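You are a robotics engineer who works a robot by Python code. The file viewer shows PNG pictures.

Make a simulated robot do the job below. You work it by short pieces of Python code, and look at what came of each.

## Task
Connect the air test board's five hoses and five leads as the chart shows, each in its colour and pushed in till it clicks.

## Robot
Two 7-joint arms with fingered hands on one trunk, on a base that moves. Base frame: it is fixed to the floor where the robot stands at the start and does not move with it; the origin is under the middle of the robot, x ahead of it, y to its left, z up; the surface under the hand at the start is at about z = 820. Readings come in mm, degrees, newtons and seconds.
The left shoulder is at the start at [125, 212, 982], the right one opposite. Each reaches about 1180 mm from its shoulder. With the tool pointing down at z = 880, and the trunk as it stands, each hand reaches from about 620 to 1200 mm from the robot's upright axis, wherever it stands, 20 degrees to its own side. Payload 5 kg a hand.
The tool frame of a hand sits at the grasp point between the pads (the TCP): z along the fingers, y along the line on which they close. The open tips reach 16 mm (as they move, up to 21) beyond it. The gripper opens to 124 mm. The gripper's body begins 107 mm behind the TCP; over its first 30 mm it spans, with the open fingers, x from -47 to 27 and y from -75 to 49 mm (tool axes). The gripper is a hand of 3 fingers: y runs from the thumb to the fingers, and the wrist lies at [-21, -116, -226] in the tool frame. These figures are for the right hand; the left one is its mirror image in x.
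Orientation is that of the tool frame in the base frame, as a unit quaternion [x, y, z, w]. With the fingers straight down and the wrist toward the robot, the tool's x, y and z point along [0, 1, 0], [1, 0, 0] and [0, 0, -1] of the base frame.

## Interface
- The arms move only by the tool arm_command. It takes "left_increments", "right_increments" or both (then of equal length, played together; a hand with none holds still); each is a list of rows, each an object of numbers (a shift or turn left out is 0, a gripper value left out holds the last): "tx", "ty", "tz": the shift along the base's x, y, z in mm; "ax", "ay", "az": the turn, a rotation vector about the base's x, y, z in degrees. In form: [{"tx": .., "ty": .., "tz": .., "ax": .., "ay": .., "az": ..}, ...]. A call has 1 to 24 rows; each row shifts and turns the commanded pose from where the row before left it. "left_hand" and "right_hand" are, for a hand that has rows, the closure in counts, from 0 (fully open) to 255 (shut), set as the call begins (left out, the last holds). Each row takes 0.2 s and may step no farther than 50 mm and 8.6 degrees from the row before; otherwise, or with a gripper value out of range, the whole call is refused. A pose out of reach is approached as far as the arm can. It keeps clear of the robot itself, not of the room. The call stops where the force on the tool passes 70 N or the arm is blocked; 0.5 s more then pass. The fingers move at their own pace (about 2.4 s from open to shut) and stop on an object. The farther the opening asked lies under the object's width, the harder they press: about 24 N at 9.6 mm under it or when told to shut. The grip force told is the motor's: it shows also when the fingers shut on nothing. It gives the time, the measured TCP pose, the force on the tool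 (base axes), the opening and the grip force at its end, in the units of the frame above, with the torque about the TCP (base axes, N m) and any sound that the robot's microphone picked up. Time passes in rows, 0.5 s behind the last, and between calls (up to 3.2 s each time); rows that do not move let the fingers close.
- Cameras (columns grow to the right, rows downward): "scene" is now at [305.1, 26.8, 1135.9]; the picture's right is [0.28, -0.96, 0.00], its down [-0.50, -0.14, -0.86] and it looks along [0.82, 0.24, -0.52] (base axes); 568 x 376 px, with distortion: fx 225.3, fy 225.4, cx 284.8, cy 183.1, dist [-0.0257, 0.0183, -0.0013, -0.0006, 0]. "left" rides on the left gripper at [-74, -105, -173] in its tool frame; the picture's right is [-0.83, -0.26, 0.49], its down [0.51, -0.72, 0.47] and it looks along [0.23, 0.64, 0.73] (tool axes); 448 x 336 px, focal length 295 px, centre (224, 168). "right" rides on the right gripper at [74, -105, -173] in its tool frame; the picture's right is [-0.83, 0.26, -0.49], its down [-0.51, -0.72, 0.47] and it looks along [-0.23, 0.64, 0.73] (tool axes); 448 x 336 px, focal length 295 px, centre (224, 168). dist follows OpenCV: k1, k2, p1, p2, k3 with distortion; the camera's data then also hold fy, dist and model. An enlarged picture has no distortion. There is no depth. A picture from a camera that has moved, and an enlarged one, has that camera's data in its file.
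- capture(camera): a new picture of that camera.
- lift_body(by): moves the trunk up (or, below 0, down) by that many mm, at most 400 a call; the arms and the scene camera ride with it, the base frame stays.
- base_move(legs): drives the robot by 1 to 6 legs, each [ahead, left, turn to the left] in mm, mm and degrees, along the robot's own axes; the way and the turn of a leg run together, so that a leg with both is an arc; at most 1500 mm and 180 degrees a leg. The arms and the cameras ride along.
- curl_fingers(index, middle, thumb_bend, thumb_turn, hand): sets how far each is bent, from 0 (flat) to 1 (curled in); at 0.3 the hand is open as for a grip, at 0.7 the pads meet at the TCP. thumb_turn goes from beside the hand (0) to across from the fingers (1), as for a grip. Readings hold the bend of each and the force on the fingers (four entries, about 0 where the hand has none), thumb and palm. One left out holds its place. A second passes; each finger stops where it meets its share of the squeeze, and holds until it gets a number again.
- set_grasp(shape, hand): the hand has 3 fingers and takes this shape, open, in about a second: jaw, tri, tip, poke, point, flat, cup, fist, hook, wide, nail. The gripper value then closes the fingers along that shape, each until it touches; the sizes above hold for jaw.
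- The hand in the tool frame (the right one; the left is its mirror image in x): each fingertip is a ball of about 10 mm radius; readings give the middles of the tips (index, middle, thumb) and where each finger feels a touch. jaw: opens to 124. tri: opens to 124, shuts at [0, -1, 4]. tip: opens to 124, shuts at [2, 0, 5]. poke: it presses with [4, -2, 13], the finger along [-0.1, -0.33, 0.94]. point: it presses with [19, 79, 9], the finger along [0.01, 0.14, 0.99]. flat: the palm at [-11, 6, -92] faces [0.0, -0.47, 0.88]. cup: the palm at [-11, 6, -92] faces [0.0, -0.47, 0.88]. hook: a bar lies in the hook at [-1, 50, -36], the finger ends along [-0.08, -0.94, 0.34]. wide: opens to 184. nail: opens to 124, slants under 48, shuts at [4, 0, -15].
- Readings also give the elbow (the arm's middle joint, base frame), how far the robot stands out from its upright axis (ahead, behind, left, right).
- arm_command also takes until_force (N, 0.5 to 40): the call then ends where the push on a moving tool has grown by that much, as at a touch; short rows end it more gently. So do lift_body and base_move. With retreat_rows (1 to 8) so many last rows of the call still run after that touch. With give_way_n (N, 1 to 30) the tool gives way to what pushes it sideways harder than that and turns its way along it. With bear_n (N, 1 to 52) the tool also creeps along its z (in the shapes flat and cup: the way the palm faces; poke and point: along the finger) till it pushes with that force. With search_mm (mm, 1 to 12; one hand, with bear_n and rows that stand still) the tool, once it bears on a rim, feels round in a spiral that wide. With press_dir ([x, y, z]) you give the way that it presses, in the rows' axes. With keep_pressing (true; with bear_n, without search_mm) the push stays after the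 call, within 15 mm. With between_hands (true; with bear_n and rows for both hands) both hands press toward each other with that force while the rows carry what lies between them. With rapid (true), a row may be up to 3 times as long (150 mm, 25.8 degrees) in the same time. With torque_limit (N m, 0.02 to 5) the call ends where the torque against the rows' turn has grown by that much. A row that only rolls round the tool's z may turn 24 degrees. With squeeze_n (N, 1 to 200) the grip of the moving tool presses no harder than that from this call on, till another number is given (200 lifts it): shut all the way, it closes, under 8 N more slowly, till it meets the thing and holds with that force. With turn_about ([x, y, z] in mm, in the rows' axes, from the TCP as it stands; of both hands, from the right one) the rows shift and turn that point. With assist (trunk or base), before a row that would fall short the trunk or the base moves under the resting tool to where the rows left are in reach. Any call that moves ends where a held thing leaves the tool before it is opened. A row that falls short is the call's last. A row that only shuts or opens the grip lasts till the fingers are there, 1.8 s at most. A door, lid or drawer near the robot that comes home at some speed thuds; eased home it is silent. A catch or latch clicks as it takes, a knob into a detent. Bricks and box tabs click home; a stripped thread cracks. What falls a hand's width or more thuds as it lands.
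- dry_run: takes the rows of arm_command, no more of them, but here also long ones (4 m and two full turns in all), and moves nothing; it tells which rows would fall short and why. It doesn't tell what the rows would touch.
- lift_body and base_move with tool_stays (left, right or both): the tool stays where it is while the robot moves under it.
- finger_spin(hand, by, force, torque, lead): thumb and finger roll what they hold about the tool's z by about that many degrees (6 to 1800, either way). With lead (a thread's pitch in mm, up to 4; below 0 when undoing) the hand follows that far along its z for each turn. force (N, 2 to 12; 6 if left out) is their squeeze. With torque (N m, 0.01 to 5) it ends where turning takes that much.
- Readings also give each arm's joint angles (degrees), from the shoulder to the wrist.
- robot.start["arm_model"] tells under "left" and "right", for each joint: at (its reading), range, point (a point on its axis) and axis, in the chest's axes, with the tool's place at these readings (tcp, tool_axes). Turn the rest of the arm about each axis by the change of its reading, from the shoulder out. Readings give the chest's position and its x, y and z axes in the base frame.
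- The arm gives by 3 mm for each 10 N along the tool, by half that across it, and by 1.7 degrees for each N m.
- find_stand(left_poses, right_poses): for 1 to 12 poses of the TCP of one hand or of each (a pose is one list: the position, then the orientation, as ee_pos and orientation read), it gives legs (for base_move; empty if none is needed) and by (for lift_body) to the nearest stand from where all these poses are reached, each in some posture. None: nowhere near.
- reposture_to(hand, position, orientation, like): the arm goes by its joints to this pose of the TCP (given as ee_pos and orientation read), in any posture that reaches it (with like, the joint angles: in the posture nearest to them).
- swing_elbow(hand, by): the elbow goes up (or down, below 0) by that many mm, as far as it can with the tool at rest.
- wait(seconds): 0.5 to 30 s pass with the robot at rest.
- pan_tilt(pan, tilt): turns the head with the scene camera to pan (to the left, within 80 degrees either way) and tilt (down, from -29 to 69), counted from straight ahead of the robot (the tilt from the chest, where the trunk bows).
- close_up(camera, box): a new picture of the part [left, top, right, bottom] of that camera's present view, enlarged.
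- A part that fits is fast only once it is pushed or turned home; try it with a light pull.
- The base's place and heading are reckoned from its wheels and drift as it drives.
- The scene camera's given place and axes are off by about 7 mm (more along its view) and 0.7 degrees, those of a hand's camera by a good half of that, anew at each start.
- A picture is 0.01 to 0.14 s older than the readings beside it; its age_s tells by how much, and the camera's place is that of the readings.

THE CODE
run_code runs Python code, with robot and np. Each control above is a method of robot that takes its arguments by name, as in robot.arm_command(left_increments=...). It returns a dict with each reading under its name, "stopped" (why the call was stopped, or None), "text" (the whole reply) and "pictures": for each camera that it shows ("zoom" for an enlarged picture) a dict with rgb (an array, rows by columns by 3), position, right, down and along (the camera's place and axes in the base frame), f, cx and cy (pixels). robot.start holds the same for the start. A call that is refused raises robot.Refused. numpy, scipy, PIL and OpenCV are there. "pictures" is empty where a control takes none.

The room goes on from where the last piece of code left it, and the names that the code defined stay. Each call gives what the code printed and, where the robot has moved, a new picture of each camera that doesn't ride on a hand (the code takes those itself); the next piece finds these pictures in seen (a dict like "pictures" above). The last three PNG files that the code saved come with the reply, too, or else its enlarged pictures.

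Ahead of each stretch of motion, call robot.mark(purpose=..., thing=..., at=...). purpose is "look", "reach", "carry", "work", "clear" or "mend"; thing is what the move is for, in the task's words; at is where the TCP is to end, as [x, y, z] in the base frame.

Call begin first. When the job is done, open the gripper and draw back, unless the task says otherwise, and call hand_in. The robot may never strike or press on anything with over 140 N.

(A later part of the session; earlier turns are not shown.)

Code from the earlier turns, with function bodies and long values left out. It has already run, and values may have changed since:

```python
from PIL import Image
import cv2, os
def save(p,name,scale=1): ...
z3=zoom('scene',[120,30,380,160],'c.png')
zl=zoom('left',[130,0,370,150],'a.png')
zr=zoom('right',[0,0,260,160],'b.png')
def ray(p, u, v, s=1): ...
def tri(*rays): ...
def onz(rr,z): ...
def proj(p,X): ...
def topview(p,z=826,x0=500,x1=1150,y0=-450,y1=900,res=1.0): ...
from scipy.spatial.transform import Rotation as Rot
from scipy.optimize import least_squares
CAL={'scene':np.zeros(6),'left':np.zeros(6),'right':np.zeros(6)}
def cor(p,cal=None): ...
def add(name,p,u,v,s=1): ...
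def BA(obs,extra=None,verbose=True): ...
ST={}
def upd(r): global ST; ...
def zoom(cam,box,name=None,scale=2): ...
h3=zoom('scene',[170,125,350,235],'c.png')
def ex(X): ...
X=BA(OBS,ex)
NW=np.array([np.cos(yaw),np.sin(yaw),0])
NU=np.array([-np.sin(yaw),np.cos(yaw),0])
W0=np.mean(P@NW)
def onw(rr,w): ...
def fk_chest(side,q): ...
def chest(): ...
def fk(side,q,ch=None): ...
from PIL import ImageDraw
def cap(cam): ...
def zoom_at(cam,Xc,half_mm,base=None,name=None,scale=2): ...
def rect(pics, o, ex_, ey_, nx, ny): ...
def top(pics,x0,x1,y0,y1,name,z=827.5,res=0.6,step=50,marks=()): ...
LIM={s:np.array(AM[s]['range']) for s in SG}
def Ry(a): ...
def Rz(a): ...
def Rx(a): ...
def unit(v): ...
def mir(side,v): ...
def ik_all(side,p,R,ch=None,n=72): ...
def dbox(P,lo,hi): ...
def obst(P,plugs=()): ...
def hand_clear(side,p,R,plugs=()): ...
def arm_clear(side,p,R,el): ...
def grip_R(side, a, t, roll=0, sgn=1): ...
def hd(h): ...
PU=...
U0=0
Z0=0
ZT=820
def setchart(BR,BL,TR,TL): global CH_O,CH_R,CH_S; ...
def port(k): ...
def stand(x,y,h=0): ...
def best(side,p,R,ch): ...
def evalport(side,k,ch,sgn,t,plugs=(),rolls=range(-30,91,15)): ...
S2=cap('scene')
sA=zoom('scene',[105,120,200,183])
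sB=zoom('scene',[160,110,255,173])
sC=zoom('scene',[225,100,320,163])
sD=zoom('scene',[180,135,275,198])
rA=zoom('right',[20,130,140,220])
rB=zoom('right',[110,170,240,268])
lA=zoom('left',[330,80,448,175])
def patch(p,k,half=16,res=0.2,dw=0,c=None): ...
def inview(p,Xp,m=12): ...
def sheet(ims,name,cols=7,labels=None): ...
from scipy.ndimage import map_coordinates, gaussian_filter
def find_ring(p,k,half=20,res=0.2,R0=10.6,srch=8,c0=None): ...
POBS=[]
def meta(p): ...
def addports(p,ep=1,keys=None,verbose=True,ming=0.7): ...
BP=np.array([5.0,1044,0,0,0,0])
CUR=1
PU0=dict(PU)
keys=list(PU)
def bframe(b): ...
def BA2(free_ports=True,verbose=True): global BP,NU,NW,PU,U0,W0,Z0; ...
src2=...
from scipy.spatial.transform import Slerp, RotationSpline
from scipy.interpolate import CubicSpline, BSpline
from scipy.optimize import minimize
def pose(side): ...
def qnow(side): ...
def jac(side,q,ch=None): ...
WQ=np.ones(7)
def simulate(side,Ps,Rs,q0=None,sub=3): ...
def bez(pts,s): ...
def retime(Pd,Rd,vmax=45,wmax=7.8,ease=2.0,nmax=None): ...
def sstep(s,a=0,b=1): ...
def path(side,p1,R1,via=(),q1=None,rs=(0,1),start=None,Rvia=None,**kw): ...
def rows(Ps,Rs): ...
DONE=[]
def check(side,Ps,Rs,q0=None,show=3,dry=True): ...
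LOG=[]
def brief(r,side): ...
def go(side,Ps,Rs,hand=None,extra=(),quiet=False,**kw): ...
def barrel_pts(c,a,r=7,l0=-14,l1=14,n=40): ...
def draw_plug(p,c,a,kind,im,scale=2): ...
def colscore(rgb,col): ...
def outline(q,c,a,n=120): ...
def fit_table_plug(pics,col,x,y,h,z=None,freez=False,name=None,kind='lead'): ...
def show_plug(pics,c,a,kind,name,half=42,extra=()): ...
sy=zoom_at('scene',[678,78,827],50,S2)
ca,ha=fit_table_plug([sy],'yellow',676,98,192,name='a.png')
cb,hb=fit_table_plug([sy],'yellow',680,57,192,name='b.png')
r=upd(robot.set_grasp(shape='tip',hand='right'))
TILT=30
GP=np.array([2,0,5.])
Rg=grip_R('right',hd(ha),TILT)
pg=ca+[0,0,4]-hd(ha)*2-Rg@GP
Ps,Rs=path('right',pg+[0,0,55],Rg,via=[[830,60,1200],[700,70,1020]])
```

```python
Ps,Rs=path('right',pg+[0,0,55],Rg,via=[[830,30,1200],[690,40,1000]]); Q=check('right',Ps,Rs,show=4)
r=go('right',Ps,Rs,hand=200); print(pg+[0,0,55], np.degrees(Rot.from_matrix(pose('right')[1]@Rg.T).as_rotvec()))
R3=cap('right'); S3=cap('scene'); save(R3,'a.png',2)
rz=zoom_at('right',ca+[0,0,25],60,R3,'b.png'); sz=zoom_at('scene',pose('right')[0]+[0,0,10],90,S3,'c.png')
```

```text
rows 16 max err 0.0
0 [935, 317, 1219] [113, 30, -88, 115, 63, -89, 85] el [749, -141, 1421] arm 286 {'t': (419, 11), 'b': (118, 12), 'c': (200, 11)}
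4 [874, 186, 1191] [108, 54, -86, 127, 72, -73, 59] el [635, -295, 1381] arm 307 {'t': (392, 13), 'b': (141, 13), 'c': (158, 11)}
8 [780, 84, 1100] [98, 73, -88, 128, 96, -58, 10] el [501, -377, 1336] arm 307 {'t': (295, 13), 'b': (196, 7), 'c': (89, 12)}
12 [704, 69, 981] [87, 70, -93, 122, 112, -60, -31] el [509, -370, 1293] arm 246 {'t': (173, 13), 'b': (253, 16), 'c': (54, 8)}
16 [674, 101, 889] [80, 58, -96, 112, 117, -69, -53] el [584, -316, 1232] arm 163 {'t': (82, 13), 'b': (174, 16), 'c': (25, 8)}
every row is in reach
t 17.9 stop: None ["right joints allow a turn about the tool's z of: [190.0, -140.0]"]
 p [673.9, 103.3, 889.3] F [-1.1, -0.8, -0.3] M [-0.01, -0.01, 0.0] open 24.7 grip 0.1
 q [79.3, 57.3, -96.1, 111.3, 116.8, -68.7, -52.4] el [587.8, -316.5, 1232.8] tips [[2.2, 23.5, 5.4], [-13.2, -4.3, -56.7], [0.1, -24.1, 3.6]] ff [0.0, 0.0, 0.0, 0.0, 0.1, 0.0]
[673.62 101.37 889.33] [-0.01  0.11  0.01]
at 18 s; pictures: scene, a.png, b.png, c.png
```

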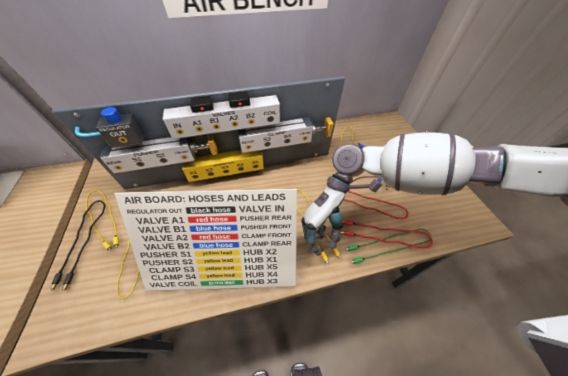

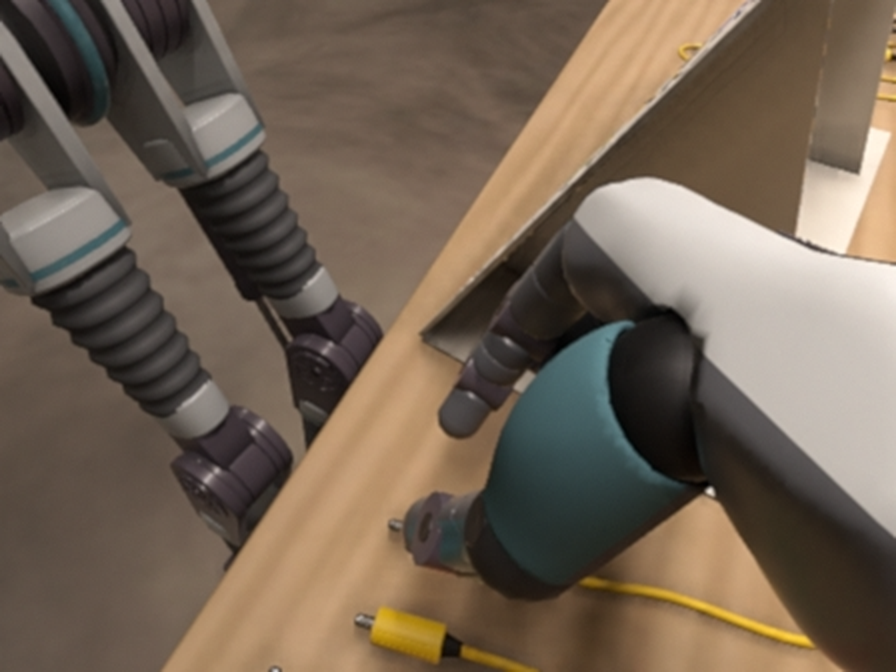

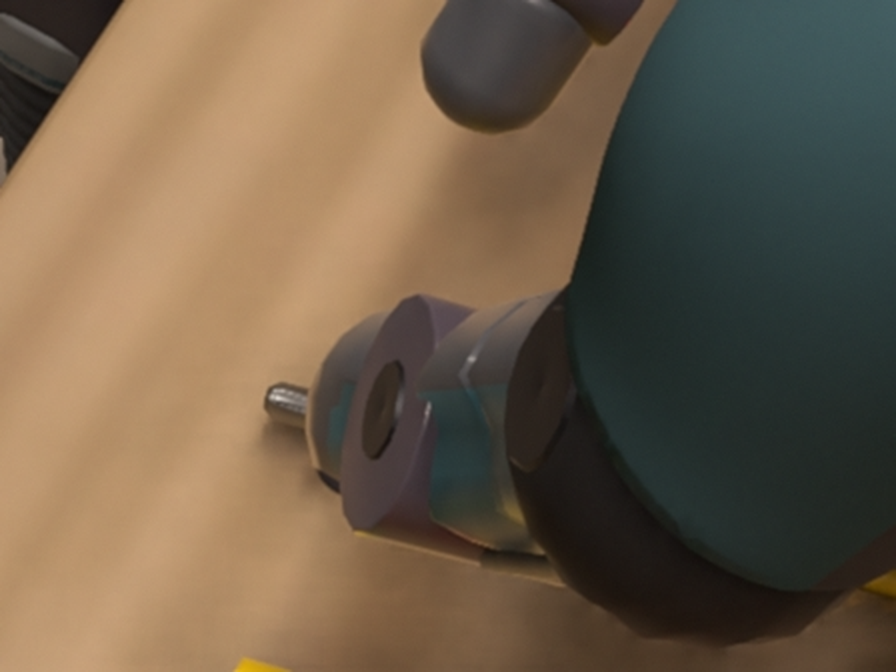

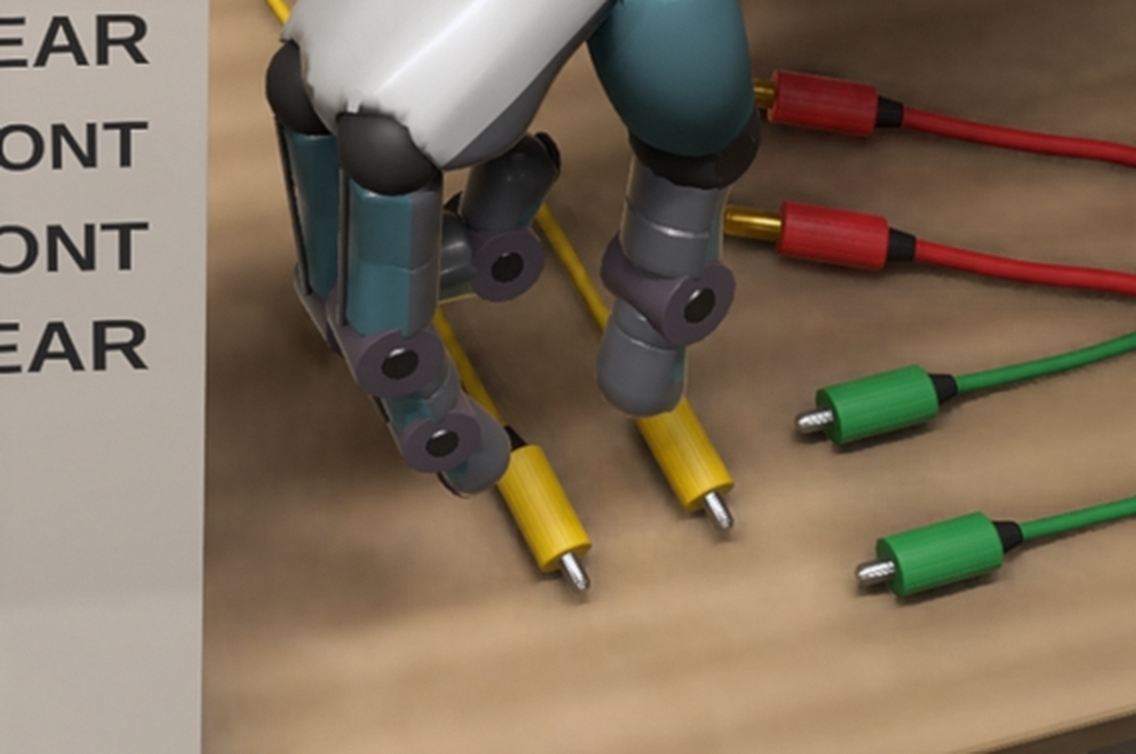

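```python
def tips(side):
    p,R=pose(side); return [p+R@np.array(t) for t in ST[side+'_fingertips']]
rz2=zoom_at('right',cb,40,R3)
c2,h2_=fit_table_plug([rz2,sy],'yellow',cb[0],cb[1],hb,freez=True,name='a.png')
T=tips('right'); sz2=zoom_at('scene',pose('right')[0]-[0,0,25],50,S3)
show_plug([rz,sz2],ca,hd(ha),'lead','b.png',half=75,extra=[(T[0],10),(T[2],10)])
```

```text
plug [679.84  57.04 820.22] heading 193.3 score 0.31
at 18 s; pictures: a.png, b.png
```

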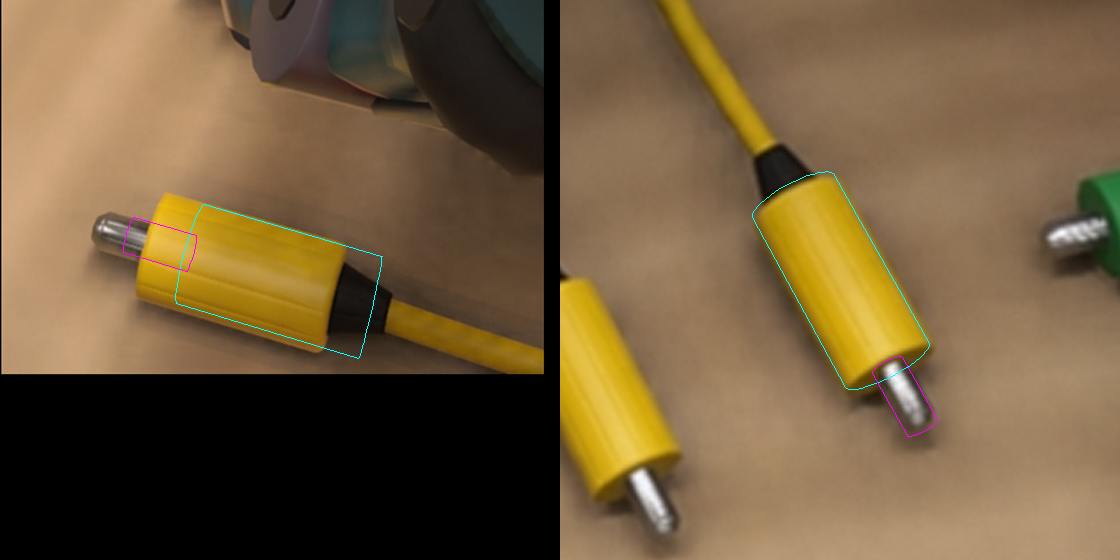

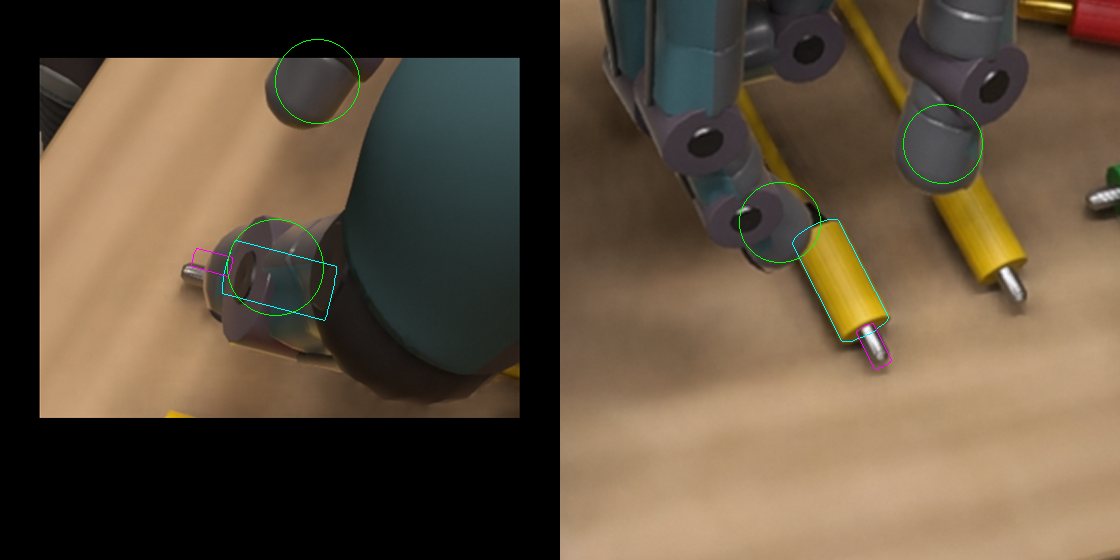

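```python
c_r,_=fit_table_plug([rz2],'yellow',674,57,hb,name='a.png')
c_s,_=fit_table_plug([sy],'yellow',cb[0],cb[1],hb)
cr=zoom('right',[180,135,255,191],'b.png'); cs=zoom_at('scene',X['cBR'],40,S3,'c.png')
```

```text
plug [675.24  54.09 827.  ] heading 193.6 score 0.63
plug [677.43  59.18 827.  ] heading 193.2 score 0.44
at 18 s; pictures: a.png, b.png, c.png
```

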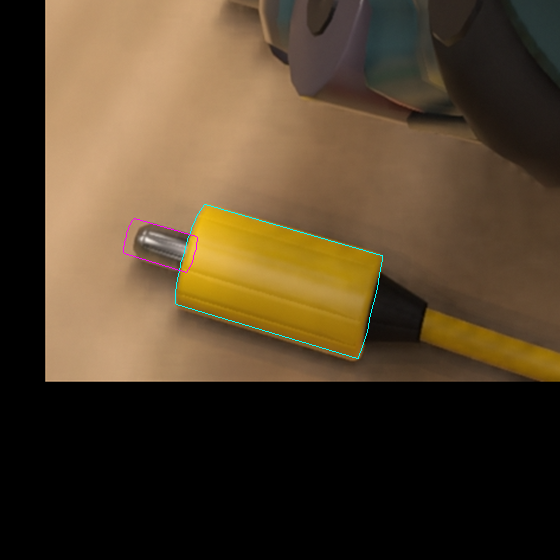

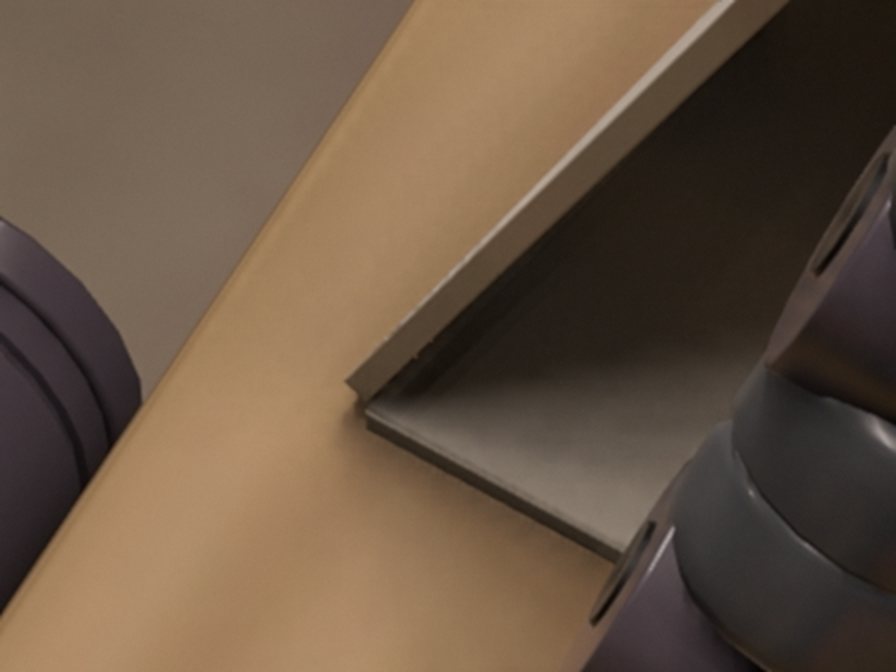

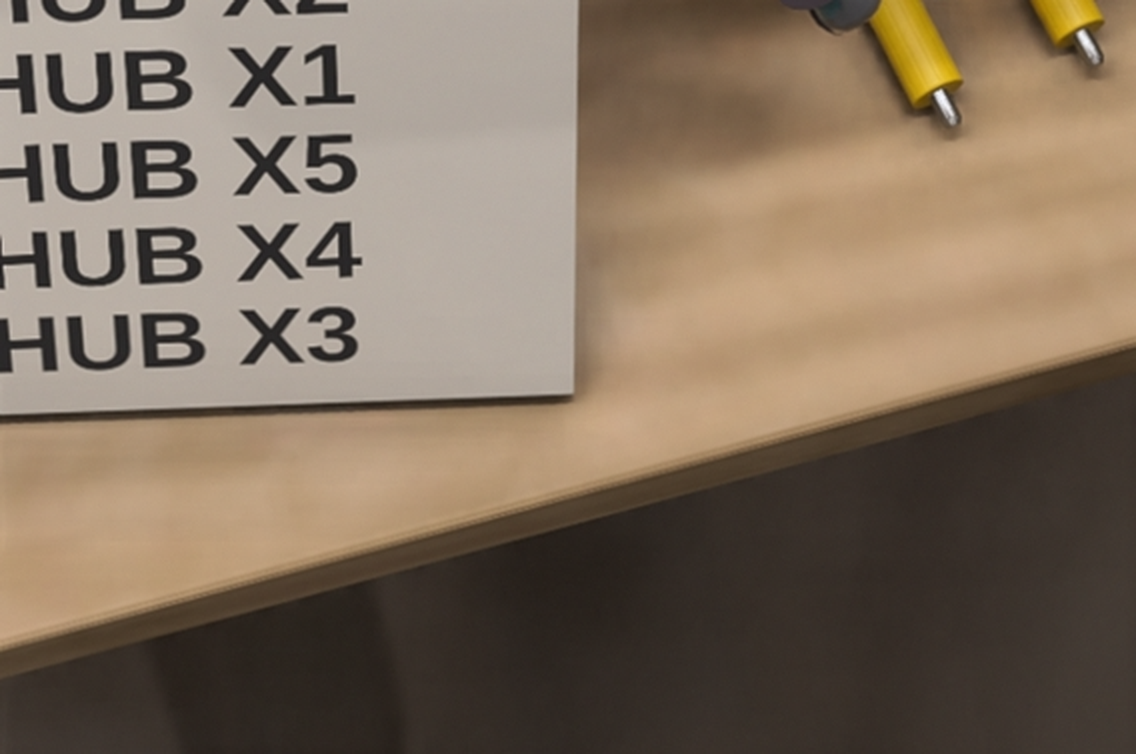

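```python
FOBS=[];FPRI={}
def addf(n,p,u,v,s=1,sg=0.3): FOBS.append((n,meta(p),(u+.5)/s-.5,(v+.5)/s-.5,sg))
addf('y1b',rz2,*proj(cor(rz2),c_r)[0]); addf('y1b',sy,*proj(cor(sy),c_s)[0]); FPRI['y1b']=(np.array([677,57,827.]),np.array([50,50,2.]))
addf('cBR',cr,348,381,2,0.5); addf('cBR',cs,574,395,2,0.5); FPRI['cBR']=(np.array([600,200,822.]),np.array([50,50,3.]))
addf('th1',sz,641,371,2,0.7); FPRI['th1']=(T[2],np.ones(3)*1.2)
addf('ix1',rz,492,61,2,0.7); FPRI['ix1']=(T[0],np.ones(3)*1.2)
def BA2(verbose=True):
    global BP,NW,NU,W0,U0,Z0,FX
    cams=['scene','left','right']; sig=np.r_[[4,4,7,.5,.5,.5],[2.5,2.5,4,.3,.3,.3],[2.5,2.5,4,.3,.3,.3]]
    G={}; fn=list(FPRI); F0=np.array([FPRI[n][0] for n in fn]); FS=np.array([FPRI[n][1] for n in fn]); nf=len(fn)
    for k,p,u,v,ep in POBS: G.setdefault((p['cam'],tuple(p['position']),tuple(p['along']),ep),[]).append((keys.index(k),p,u,v,0.15/p['f']+1e-4))
    for n,p,u,v,sg in FOBS: G.setdefault((p['cam'],tuple(p['position']),tuple(p['along']),CUR),[]).append((20+fn.index(n),p,u,v,sg/np.linalg.norm(FPRI[n][0]-p['position'])))
    gk=list(G); eps=sorted({g[3] for g in gk}-{CUR}); D=[]
    for g in gk:
        p0=G[g][0][1]; R=np.c_[p0['right'],p0['down'],p0['along']]; U,_,Vt=np.linalg.svd(R); R=U@Vt
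        D.append((cams.index(g[0]),np.array(p0['position']),R,np.array([o[0] for o in G[g]]),np.array([[(o[2]-o[1]['cx'])/o[1]['f'],(o[3]-o[1]['cy'])/o[1]['f']] for o in G[g]]),np.array([o[4] for o in G[g]]),g[3]))
    P0=np.array([PU0[k] for k in keys],float); ne=len(eps); i1=24+3*ne; i2=i1+3*nf
    def f(x):
        b=x[18:24]; e=dict(zip(eps,x[24:i1].reshape(-1,3))); F=x[i1:i2].reshape(-1,3); nz=x[i2:].reshape(-1,6)
        Pl=np.c_[np.zeros(20),P0[:,0]-308,P0[:,1]-980]
        PW=np.vstack([Pl@bframe(b).T+Rz(np.radians(b[0]))@[b[1],308+b[2],0]+[0,0,980+b[3]],F0+F])
        r=[x[:18]/sig,b[4:]/0.1,x[24:i1]/np.tile([10,10,1],ne),(F/FS).ravel(),(nz/[.25,.25,.25,.04,.04,.04]).ravel()]
        for j,(ci,o,R,idx,xy,sg,ep) in enumerate(D):
            Pw=PW[idx]
            if ep!=CUR: Pw=(Pw-[300,280,0])@Rz(np.radians(e[ep][2])).T+[300+e[ep][0],280+e[ep][1],0]
            c=x[6*ci:6*ci+6]+nz[j]; Q=(Pw-o-R@c[:3])@(R@Rot.from_rotvec(np.radians(c[3:])).as_matrix())
            r.append(((Q[:,:2]/Q[:,2:]-xy)/sg[:,None]).ravel())
        return np.concatenate(r)
    x0=np.r_[np.concatenate([CAL[c] for c in cams]),BP,np.zeros(3*ne+3*nf+6*len(D))]
    s=least_squares(f,x0,loss='soft_l1',f_scale=2,x_scale='jac')
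    for i,c in enumerate(cams): CAL[c]=s.x[6*i:6*i+6]
    BP=s.x[18:24]; y=np.radians(BP[0]); NW=np.array([np.cos(y),np.sin(y),0]); NU=np.array([-np.sin(y),np.cos(y),0]); W0,U0,Z0=BP[1:4]
    FX=dict(zip(fn,F0+s.x[i1:i2].reshape(-1,3))); cov=np.sqrt(np.diag(np.linalg.inv(s.jac.T@s.jac)))
    if verbose:
        for i,c in enumerate(cams): print(c,CAL[c],'+-',cov[6*i:6*i+6])
        print('board',BP,'+-',cov[18:24],'ep',s.x[24:i1]); n0=20+3*ne+3*nf+6*len(D)
        print('rms %.2f'%np.sqrt(np.mean(s.fun[n0:]**2)),'pose noise',np.sqrt((s.x[i2:].reshape(-1,6)**2).mean(0)),{n:(FX[n]-FPRI[n][0]).round(1).tolist() for n in fn})
    return s
s=BA2(); print(FX)
ca,ha=fit_table_plug([sy],'yellow',665,98,193)
show_plug([rz,sz2],ca,hd(ha),'lead','b.png',half=75,extra=[(T[0],10),(T[2],10)])
```

```text
scene [ 7.67 -2.12 -0.68  0.33  0.81  0.08] +- [0.97 1.   1.27 0.06 0.09 0.08]
left [ 5.22 -2.21  0.26 -0.13 -0.13 -0.05] +- [1.06 1.15 1.48 0.09 0.08 0.09]
right [ 1.   -2.38 -9.27  0.04 -0.18  0.19] +- [0.62 0.78 1.4  0.07 0.07 0.08]
board [   5.21 1042.39   -4.08    2.16   -0.04   -0.01] +- [0.1  0.76 1.51 1.28 0.06 0.06] ep [ 2.02  0.54 -0.12]
rms 0.44 pose noise [0.05 0.04 0.09 0.02 0.02 0.01] {'y1b': [1.4, -1.2, -0.4], 'cBR': [-2.0, -0.2, 2.4], 'th1': [0.0, -0.7, 0.2], 'ix1': [0.5, -1.1, -0.8]}
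{'y1b': array([678.36,  55.76, 826.61]), 'cBR': array([597.99, 199.8 , 824.35]), 'th1': array([677.62,  78.71, 886.43]), 'ix1': array([664.51, 124.  , 884.94])}
plug [668.66  96.9  827.  ] heading 193.4 score 0.47
at 18 s; pictures: b.png
```

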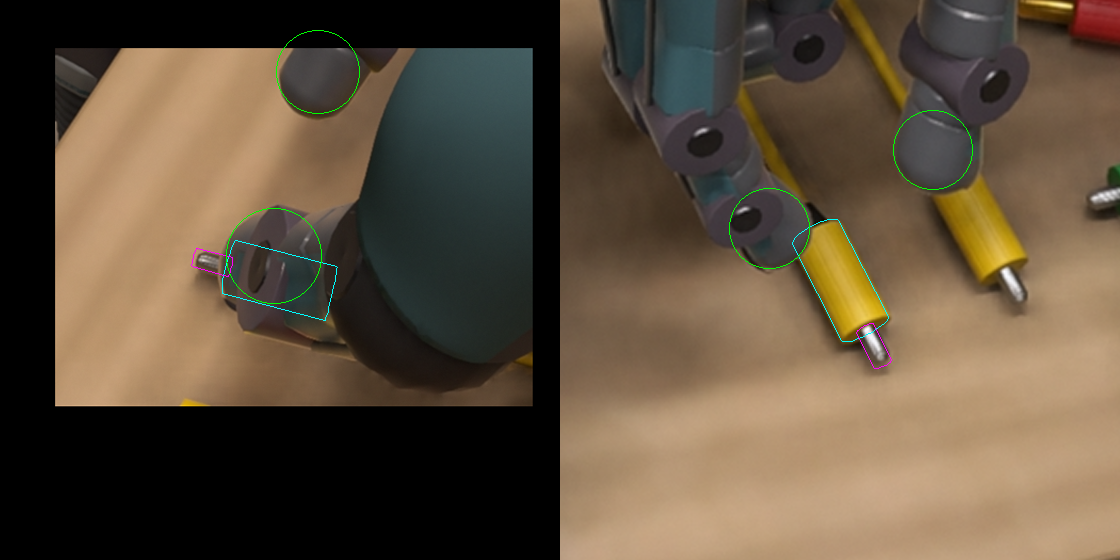

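```python
GP=np.array([1.3,0,4.5]); DP=unit([2.4,37,1.6])
def align(a,b):
    a=unit(a);b=unit(b);v=np.cross(a,b);n=np.linalg.norm(v)
    return np.eye(3) if n<1e-9 else Rot.from_rotvec(v/n*np.arctan2(n,a@b)).as_matrix()
def pinch_R(side,a,t,roll=0,sgn=1): return grip_R(side,a,t,roll,sgn)@align([0,1,0],mir(side,DP)).T
def line(side,p1,R1,n=None,step=12,start=None):
    p0,R0=start or pose(side); n=n or max(1,int(np.ceil(max(np.linalg.norm(p1-p0)/step,np.degrees(Rot.from_matrix(R1@R0.T).magnitude())/5))))
    s=np.linspace(0,1,n+1); return p0+np.outer(s,p1-p0),Slerp([0,1],Rot.from_matrix([R0,R1]))(s).as_matrix()
def join(*segs): return np.vstack([segs[0][0]]+[s[0][1:] for s in segs[1:]]),np.concatenate([segs[0][1]]+[s[1][1:] for s in segs[1:]])
Rg=pinch_R('right',hd(ha),TILT); pg=ca+[0,0,4.5]-hd(ha)*2-Rg@GP
s1=line('right',pg+[0,0,22],Rg,3); s2=line('right',pg+[0,0,5],Rg,3,start=(s1[0][-1],Rg)); s3=line('right',pg-[0,0,5],Rg,7,start=(s2[0][-1],Rg))
r=go('right',*join(s1,s2,s3),until_force=2.5); print(pg,tips('right'))
R4=cap('right'); rz=zoom_at('right',ca,45,R4); sz2=zoom_at('scene',ca,50,S3); T=tips('right')
show_plug([rz,sz2],ca,hd(ha),'lead','b.png',half=45,extra=[(T[0],10),(T[2],10)])
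```

```text
t 21.1 stop: stopped in row 10 (right hand): the force on the tool changed by as much as was asked; the commanded pose now lies on the row's line, as far along as the tool got ["right joints allow a turn about the tool's z of: [190.0, -140.0]", "stopped in row 10 (right hand): the force on the tool changed by as much as was asked; the commanded pose now lies on the row's line, as far along as the tool got"]
 p [674.6, 97.4, 838.6] F [0.0, 0.1, 0.3] M [-0.01, -0.01, -0.02] open 24.8 grip 0.0
 q [74.5, 57.0, -95.9, 107.5, 115.5, -64.4, -54.4] el [576.6, -312.7, 1208.9] tips [[2.2, 23.5, 5.4], [-13.2, -4.3, -56.7], [0.1, -24.1, 3.6]] ff [0.0, 0.1, 0.0, 0.0, 0.3, 0.0]
[673.95  97.87 834.75] [array([666.37, 119.9 , 835.1 ]), array([714.65,  99.26, 881.03]), array([676.49,  73.31, 835.47])]
at 21 s; pictures: scene, b.png
```

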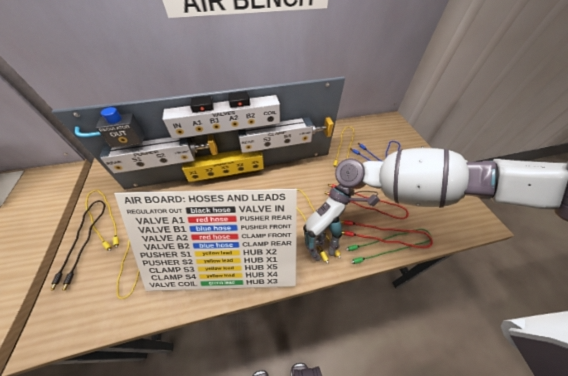

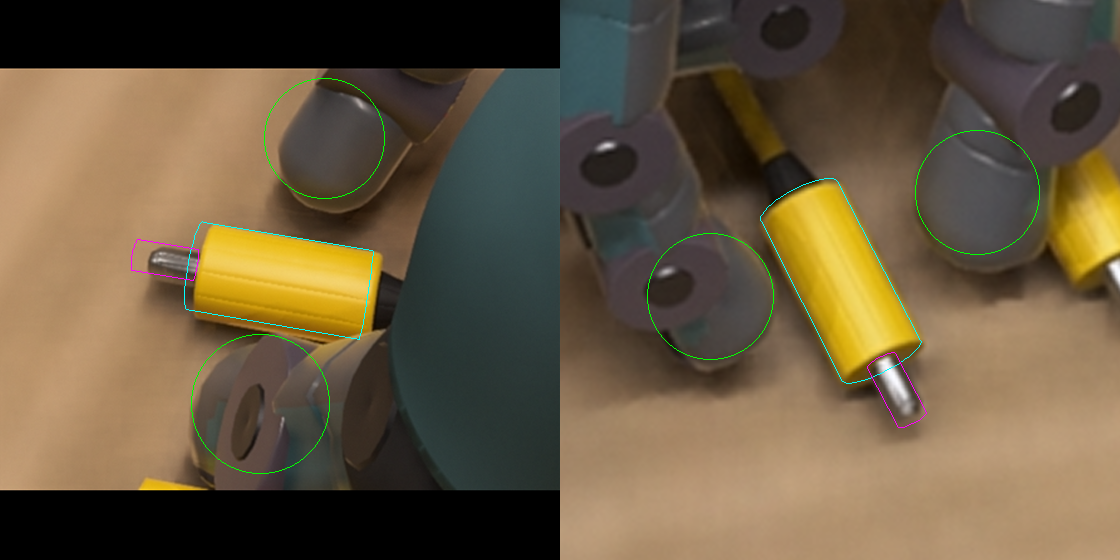

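```python
c3,h3_=fit_table_plug([rz,sz2],'yellow',ca[0],ca[1],ha,freez=True)
pg=c3+[0,0,4.5]-hd(h3_)*2-Rg@GP; p0=pose('right')[0]
s2=line('right',np.r_[pg[:2],p0[2]],Rg,2); s3=line('right',np.r_[pg[:2],831],Rg,7,start=(s2[0][-1],Rg))
r=go('right',*join(s2,s3),hand=210,until_force=3); print(pg,tips('right'))
R4=cap('right'); rz=zoom_at('right',ca,45,R4); sz2=zoom_at('scene',ca,50,S3); T=tips('right')
show_plug([rz,sz2],c3,hd(h3_),'lead','b.png',half=45,extra=[(T[0],10),(T[2],10)])
```

```text
plug [670.21  97.18 826.88] heading 193.6 score 0.40
t 22.8 stop: stopped in row 6 (right hand): the force on the tool changed by as much as was asked; the commanded pose now lies on the row's line, as far along as the tool got ["right joints allow a turn about the tool's z of: [190.0, -140.0]", "stopped in row 6 (right hand): the force on the tool changed by as much as was asked; the commanded pose now lies on the row's line, as far along as the tool got"]
 p [674.7, 98.9, 836.9] F [0.5, 0.5, 0.7] M [-0.01, 0.0, -0.05] open 22.8 grip 0.0
 q [74.4, 56.9, -95.9, 107.4, 115.4, -64.4, -54.4] el [576.2, -312.6, 1209.0] tips [[1.6, 20.5, 5.4], [-12.6, -5.2, -55.7], [-0.2, -22.2, 2.8]] ff [0.1, 0.1, 0.0, 0.0, 1.1, 0.1]
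[675.49  98.15 834.62] [array([667.45, 118.51, 833.05]), array([713.88,  99.81, 878.76]), array([676.96,  76.78, 834.36])]
at 23 s; pictures: scene, b.png
```

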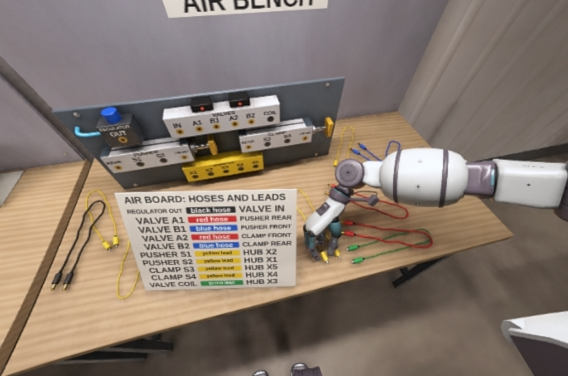

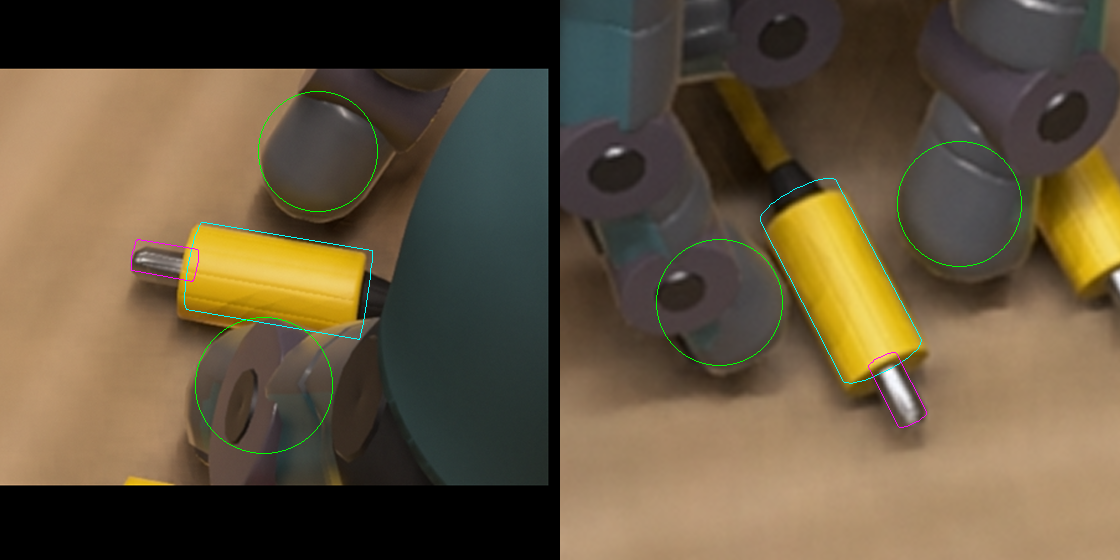

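```python
Z={'tx':0}
r=upd(robot.arm_command(right_increments=[Z],right_hand=255)); brief(r,'right'); print(r['text'][-600:])
R4=cap('right'); rz=zoom_at('right',ca,45,R4); sz2=zoom_at('scene',ca,50,S3); T=tips('right')
show_plug([rz,sz2],ca,hd(ha),'lead','b.png',half=45,extra=[(T[0],10),(T[2],10)])
```

```text
t 24.2 stop: None ["right joints allow a turn about the tool's z of: [190.0, -140.0]"]
 p [674.9, 99.0, 837.1] F [-0.4, -0.5, 1.5] M [-0.03, 0.02, -0.02] open 7.6 grip 10.9
 q [74.4, 56.9, -95.8, 107.4, 115.5, -64.4, -54.4] el [576.2, -312.6, 1209.0] tips [[2.4, 12.2, 4.7], [-13.7, -4.4, -62.4], [-0.4, -14.7, 2.7]] ff [8.1, 0.0, 0.0, 0.1, 8.8, 0.1]
1, 8.8, 0.1]
right_fingertips: [[2.4, 12.2, 4.7], [-13.7, -4.4, -62.4], [-0.4, -14.7, 2.7]]
right_touch: [[0.9, 6.7, 7.9], -, [-1.2, -6.9, 7.6]]
right_joint angles: [74.4, 56.9, -95.8, 107.4, 115.5, -64.4, -54.4]
right_elbow: [576.2, -312.6, 1209.0]
right joints allow a turn about the tool's z of: [190.0, -140.0]
trunk travel left (down, up): [-535.0, 28.0]
robot x, y, heading: [296.5, 282.0, 0.0]
stands out: [613.0, 260.0, 730.0, 677.0]
chest position: [303.6, 280.3, 1356.1]
chest axes: [[0.9731, 0.0004, -0.2302], [-0.0004, 1.0, -0.0001], [0.2302, 0.0002, 0.9731]]
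head pan, tilt: [-8.0, 52.0]
at 24 s; pictures: scene, b.png
```

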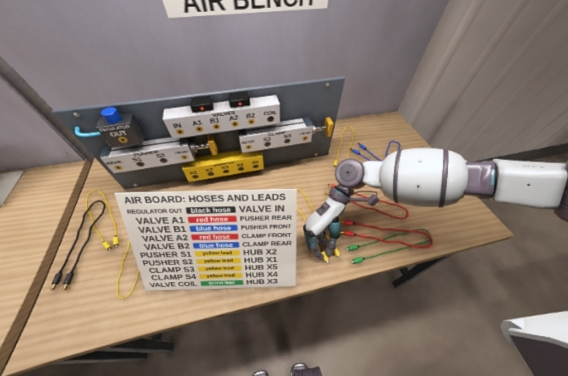

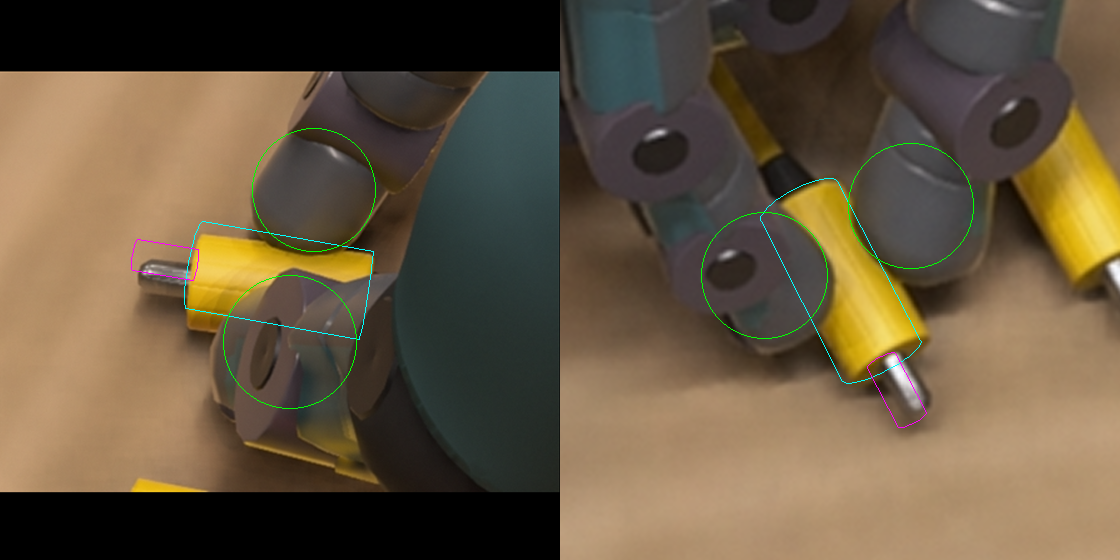

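```python
def brief(r,side):
    extra=[l for l in r['text'].split('\n') if not l.startswith(('left_','right_','clock','trunk','robot x','stands','chest','head pan','right joints allow','left joints allow','stopped in'))]
    print('t',r['clock'],'stop:',(r['stopped'] or '')[:160],extra); print(' p',r[side+'_ee_pos'],'F',r[side+'_force'],'M',r[side+'_moment'],'open',r[side+'_opening'],'grip',r[side+'_grip_force'])
    print(' q',r[side+'_joint angles'],'el',r[side+'_elbow'],'tips',r[side+'_fingertips'],'ff',r[side+'_finger forces'],'touch',r.get(side+'_touch'))
robot.mark(purpose='carry',thing='yellow lead',at=list((port('S4')-NW*35).round()))
r=upd(robot.arm_command(right_increments=[{'tz':6},{'tz':10},{'tz':16,'ty':-3},{'tz':18,'ty':-5}])); brief(r,'right')
R4=cap('right'); p,R=pose('right'); c=p+R@[0,0,9]; rz=zoom_at('right',c,45,R4); sz2=zoom_at('scene',c,50,S3); T=tips('right')
show_plug([rz,sz2],c+hd(ha)*1,hd(ha),'lead','b.png',half=45)
```

```text
t 25.6 stop:  []
 p [674.7, 89.7, 887.5] F [-0.6, 0.2, 0.8] M [0.0, 0.02, 0.01] open 7.7 grip 10.9
 q [76.7, 60.0, -93.4, 111.6, 116.6, -67.3, -51.6] el [562.6, -329.9, 1229.4] tips [[3.9, 11.1, 4.6], [-12.9, -3.6, -71.4], [0.2, -14.2, 2.5]] ff [7.5, 0.0, 0.0, 0.0, 8.2, 0.0] touch [[0.7, 5.6, 7.4], None, [-0.2, -7.0, 7.3]]
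at 26 s; pictures: scene, b.png
```

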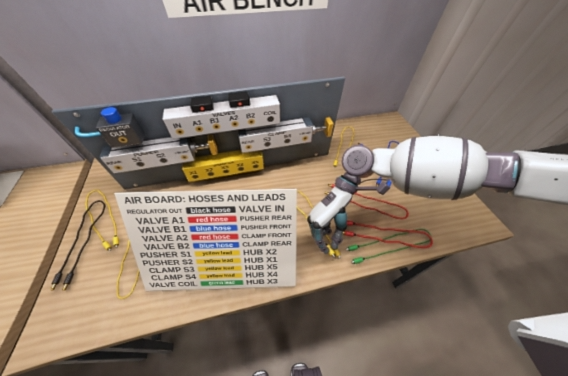

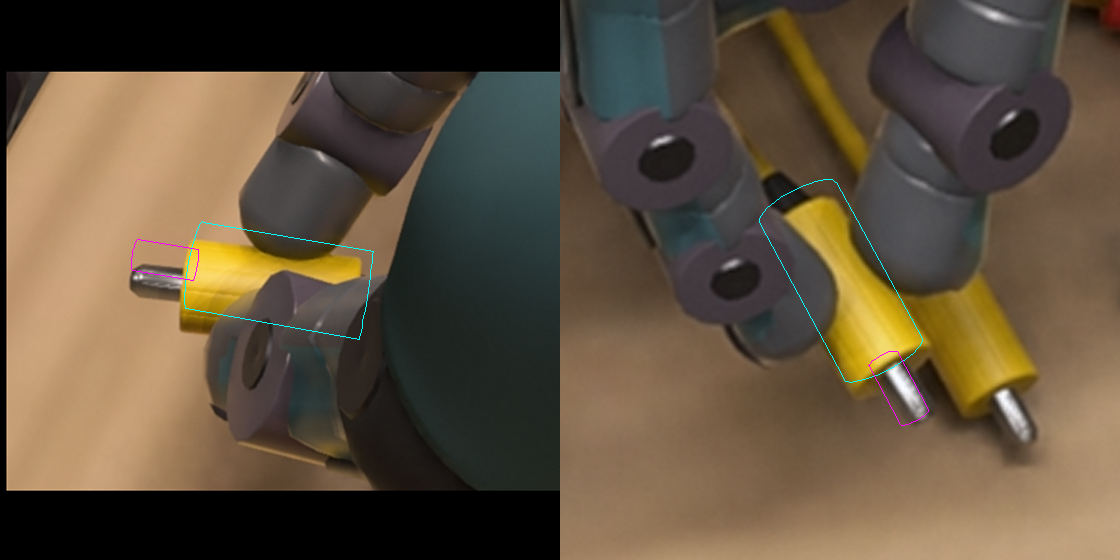

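```python
src3='''
PIN={'lead':(2.5,9.0),'hose':(4.0,15.0)}
def hull_outline(q,pts,n):
    uv=proj(q,pts); h=cv2.convexHull(uv.astype(np.float32),returnPoints=False)[:,0]; h=uv[np.r_[h,h[0]]]
    L=np.r_[0,np.cumsum(np.linalg.norm(np.diff(h,axis=0),axis=1))]; t=np.linspace(0,L[-1],n,endpoint=False)
    P=np.c_[np.interp(t,L,h[:,0]),np.interp(t,L,h[:,1])]; T=np.roll(P,-1,0)-np.roll(P,1,0); N=np.c_[T[:,1],-T[:,0]]; N/=np.linalg.norm(N,axis=1)[:,None]
    if ((P-P.mean(0))*N).sum()<0: N=-N
    return P,N
def pin_pts(c,a,kind):
    r,l=PIN[kind]; A,B=barrel_pts(c,a,r,14,14+l-1.3,24); C,_=barrel_pts(c,a,r-1.2,14+l,14+l,24); return np.vstack([A,B,C])
def draw_plug(p,c,a,kind,im,scale=1):
    d=ImageDraw.Draw(im); q=cor(p)
    for pts,col in ((np.vstack(barrel_pts(c,a)),(0,255,255)),(pin_pts(c,a,kind),(255,0,255))):
        uv=proj(q,pts); h=cv2.convexHull(uv.astype(np.float32))[:,0]; d.line([tuple(x) for x in h]+[tuple(h[0])],fill=col)
def fit_plug(pics,col,c0,a0,kind,name=None,sp=(4,4,4),sa=(10,10),frame=None,ws=(2.0,1.0,0.5),wpin=0.5,half=40):
    Qs=[cor(p) for p in pics]; sc=[colscore(p['rgb'],col) for p in pics]; a0=unit(a0)
    if frame is None: e1=unit(np.cross([0,0,1],a0))
    else: e1=unit(frame-a0*(frame@a0))
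    e2=np.cross(a0,e1); B=np.c_[a0,e1,e2]; ks=[q['f']/((c0-q['position'])@q['along']) for q in Qs]
    def mk(v): return c0+B@v[:3],unit(a0+e1*np.tan(np.radians(v[3]))+e2*np.tan(np.radians(v[4])))
    v=np.zeros(5); sg=np.r_[sp,sa]
    for w in ws:
        bl=[gaussian_filter(s,0.45*w*k) for s,k in zip(sc,ks)]
        im=[gaussian_filter(np.sqrt(p['rgb'].astype(float)),(0.4*w*k,0.4*w*k,0)) for p,k in zip(pics,ks)]
        def cost(v):
            e=0; c,a=mk(v); bp=np.vstack(barrel_pts(c,a)); pp=pin_pts(c,a,kind)
            for q,s,k,m in zip(Qs,bl,ks,im):
                P,N=hull_outline(q,bp,120); i_=P-N*k*w*.6; o_=P+N*k*w*.6
                si=map_coordinates(s,[i_[:,1],i_[:,0]],order=1); so=map_coordinates(s,[o_[:,1],o_[:,0]],order=1)
                e-=np.mean(si-so)
                if wpin and w<1.5:
                    P,N=hull_outline(q,pp,48); ax=proj(q,[c,c+a]); ax=unit(ax[1]-ax[0]); keep=(N@ax>-0.4)
                    i_=(P-N*k*w*.6)[keep]; o_=(P+N*k*w*.6)[keep]
                    d=np.sqrt(sum((map_coordinates(m[...,j],[i_[:,1],i_[:,0]],order=1)-map_coordinates(m[...,j],[o_[:,1],o_[:,0]],order=1))**2 for j in range(3)))
                    e-=wpin*0.3*np.mean(np.tanh(d/4))
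            return e+0.004*np.sum((v/sg)**2)
        o=minimize(cost,v,method='Nelder-Mead',options=dict(initial_simplex=np.vstack([v,v+np.diag([w,w,w,3*w,3*w])]),xatol=0.03,fatol=1e-5,maxfev=900)); v=o.x
    c,a=mk(v); print('fit shift',v,'score %.2f'%(-o.fun/len(pics)))
    if name: show_plug(pics,c,a,kind,name,half=half)
    return c,a
def intool(side,c,a):
    p,R=pose(side); ct=R.T@(c-p); at=R.T@a; print('in tool: c',ct,'a',at,'tilt %.1f yaw %.1f'%(np.degrees(np.arctan2(at[2],abs(at[0]))),np.degrees(np.arcsin(at[1])))); return ct,at
'''
exec(src3)
c,a=fit_plug([rz,sz2],'yellow',p+R@[0,-0.7,10]+hd(ha)*2,hd(ha),'lead','b.png'); CT,AT=intool('right',c,a)
```

```text
fit shift [-0.53 -0.14 -2.77  3.8  -1.45] score 0.33
in tool: c [-0.1  -0.68 13.14] a [ 0.84 -0.14  0.52] tilt 31.4 yaw -8.2
at 26 s; pictures: b.png
```

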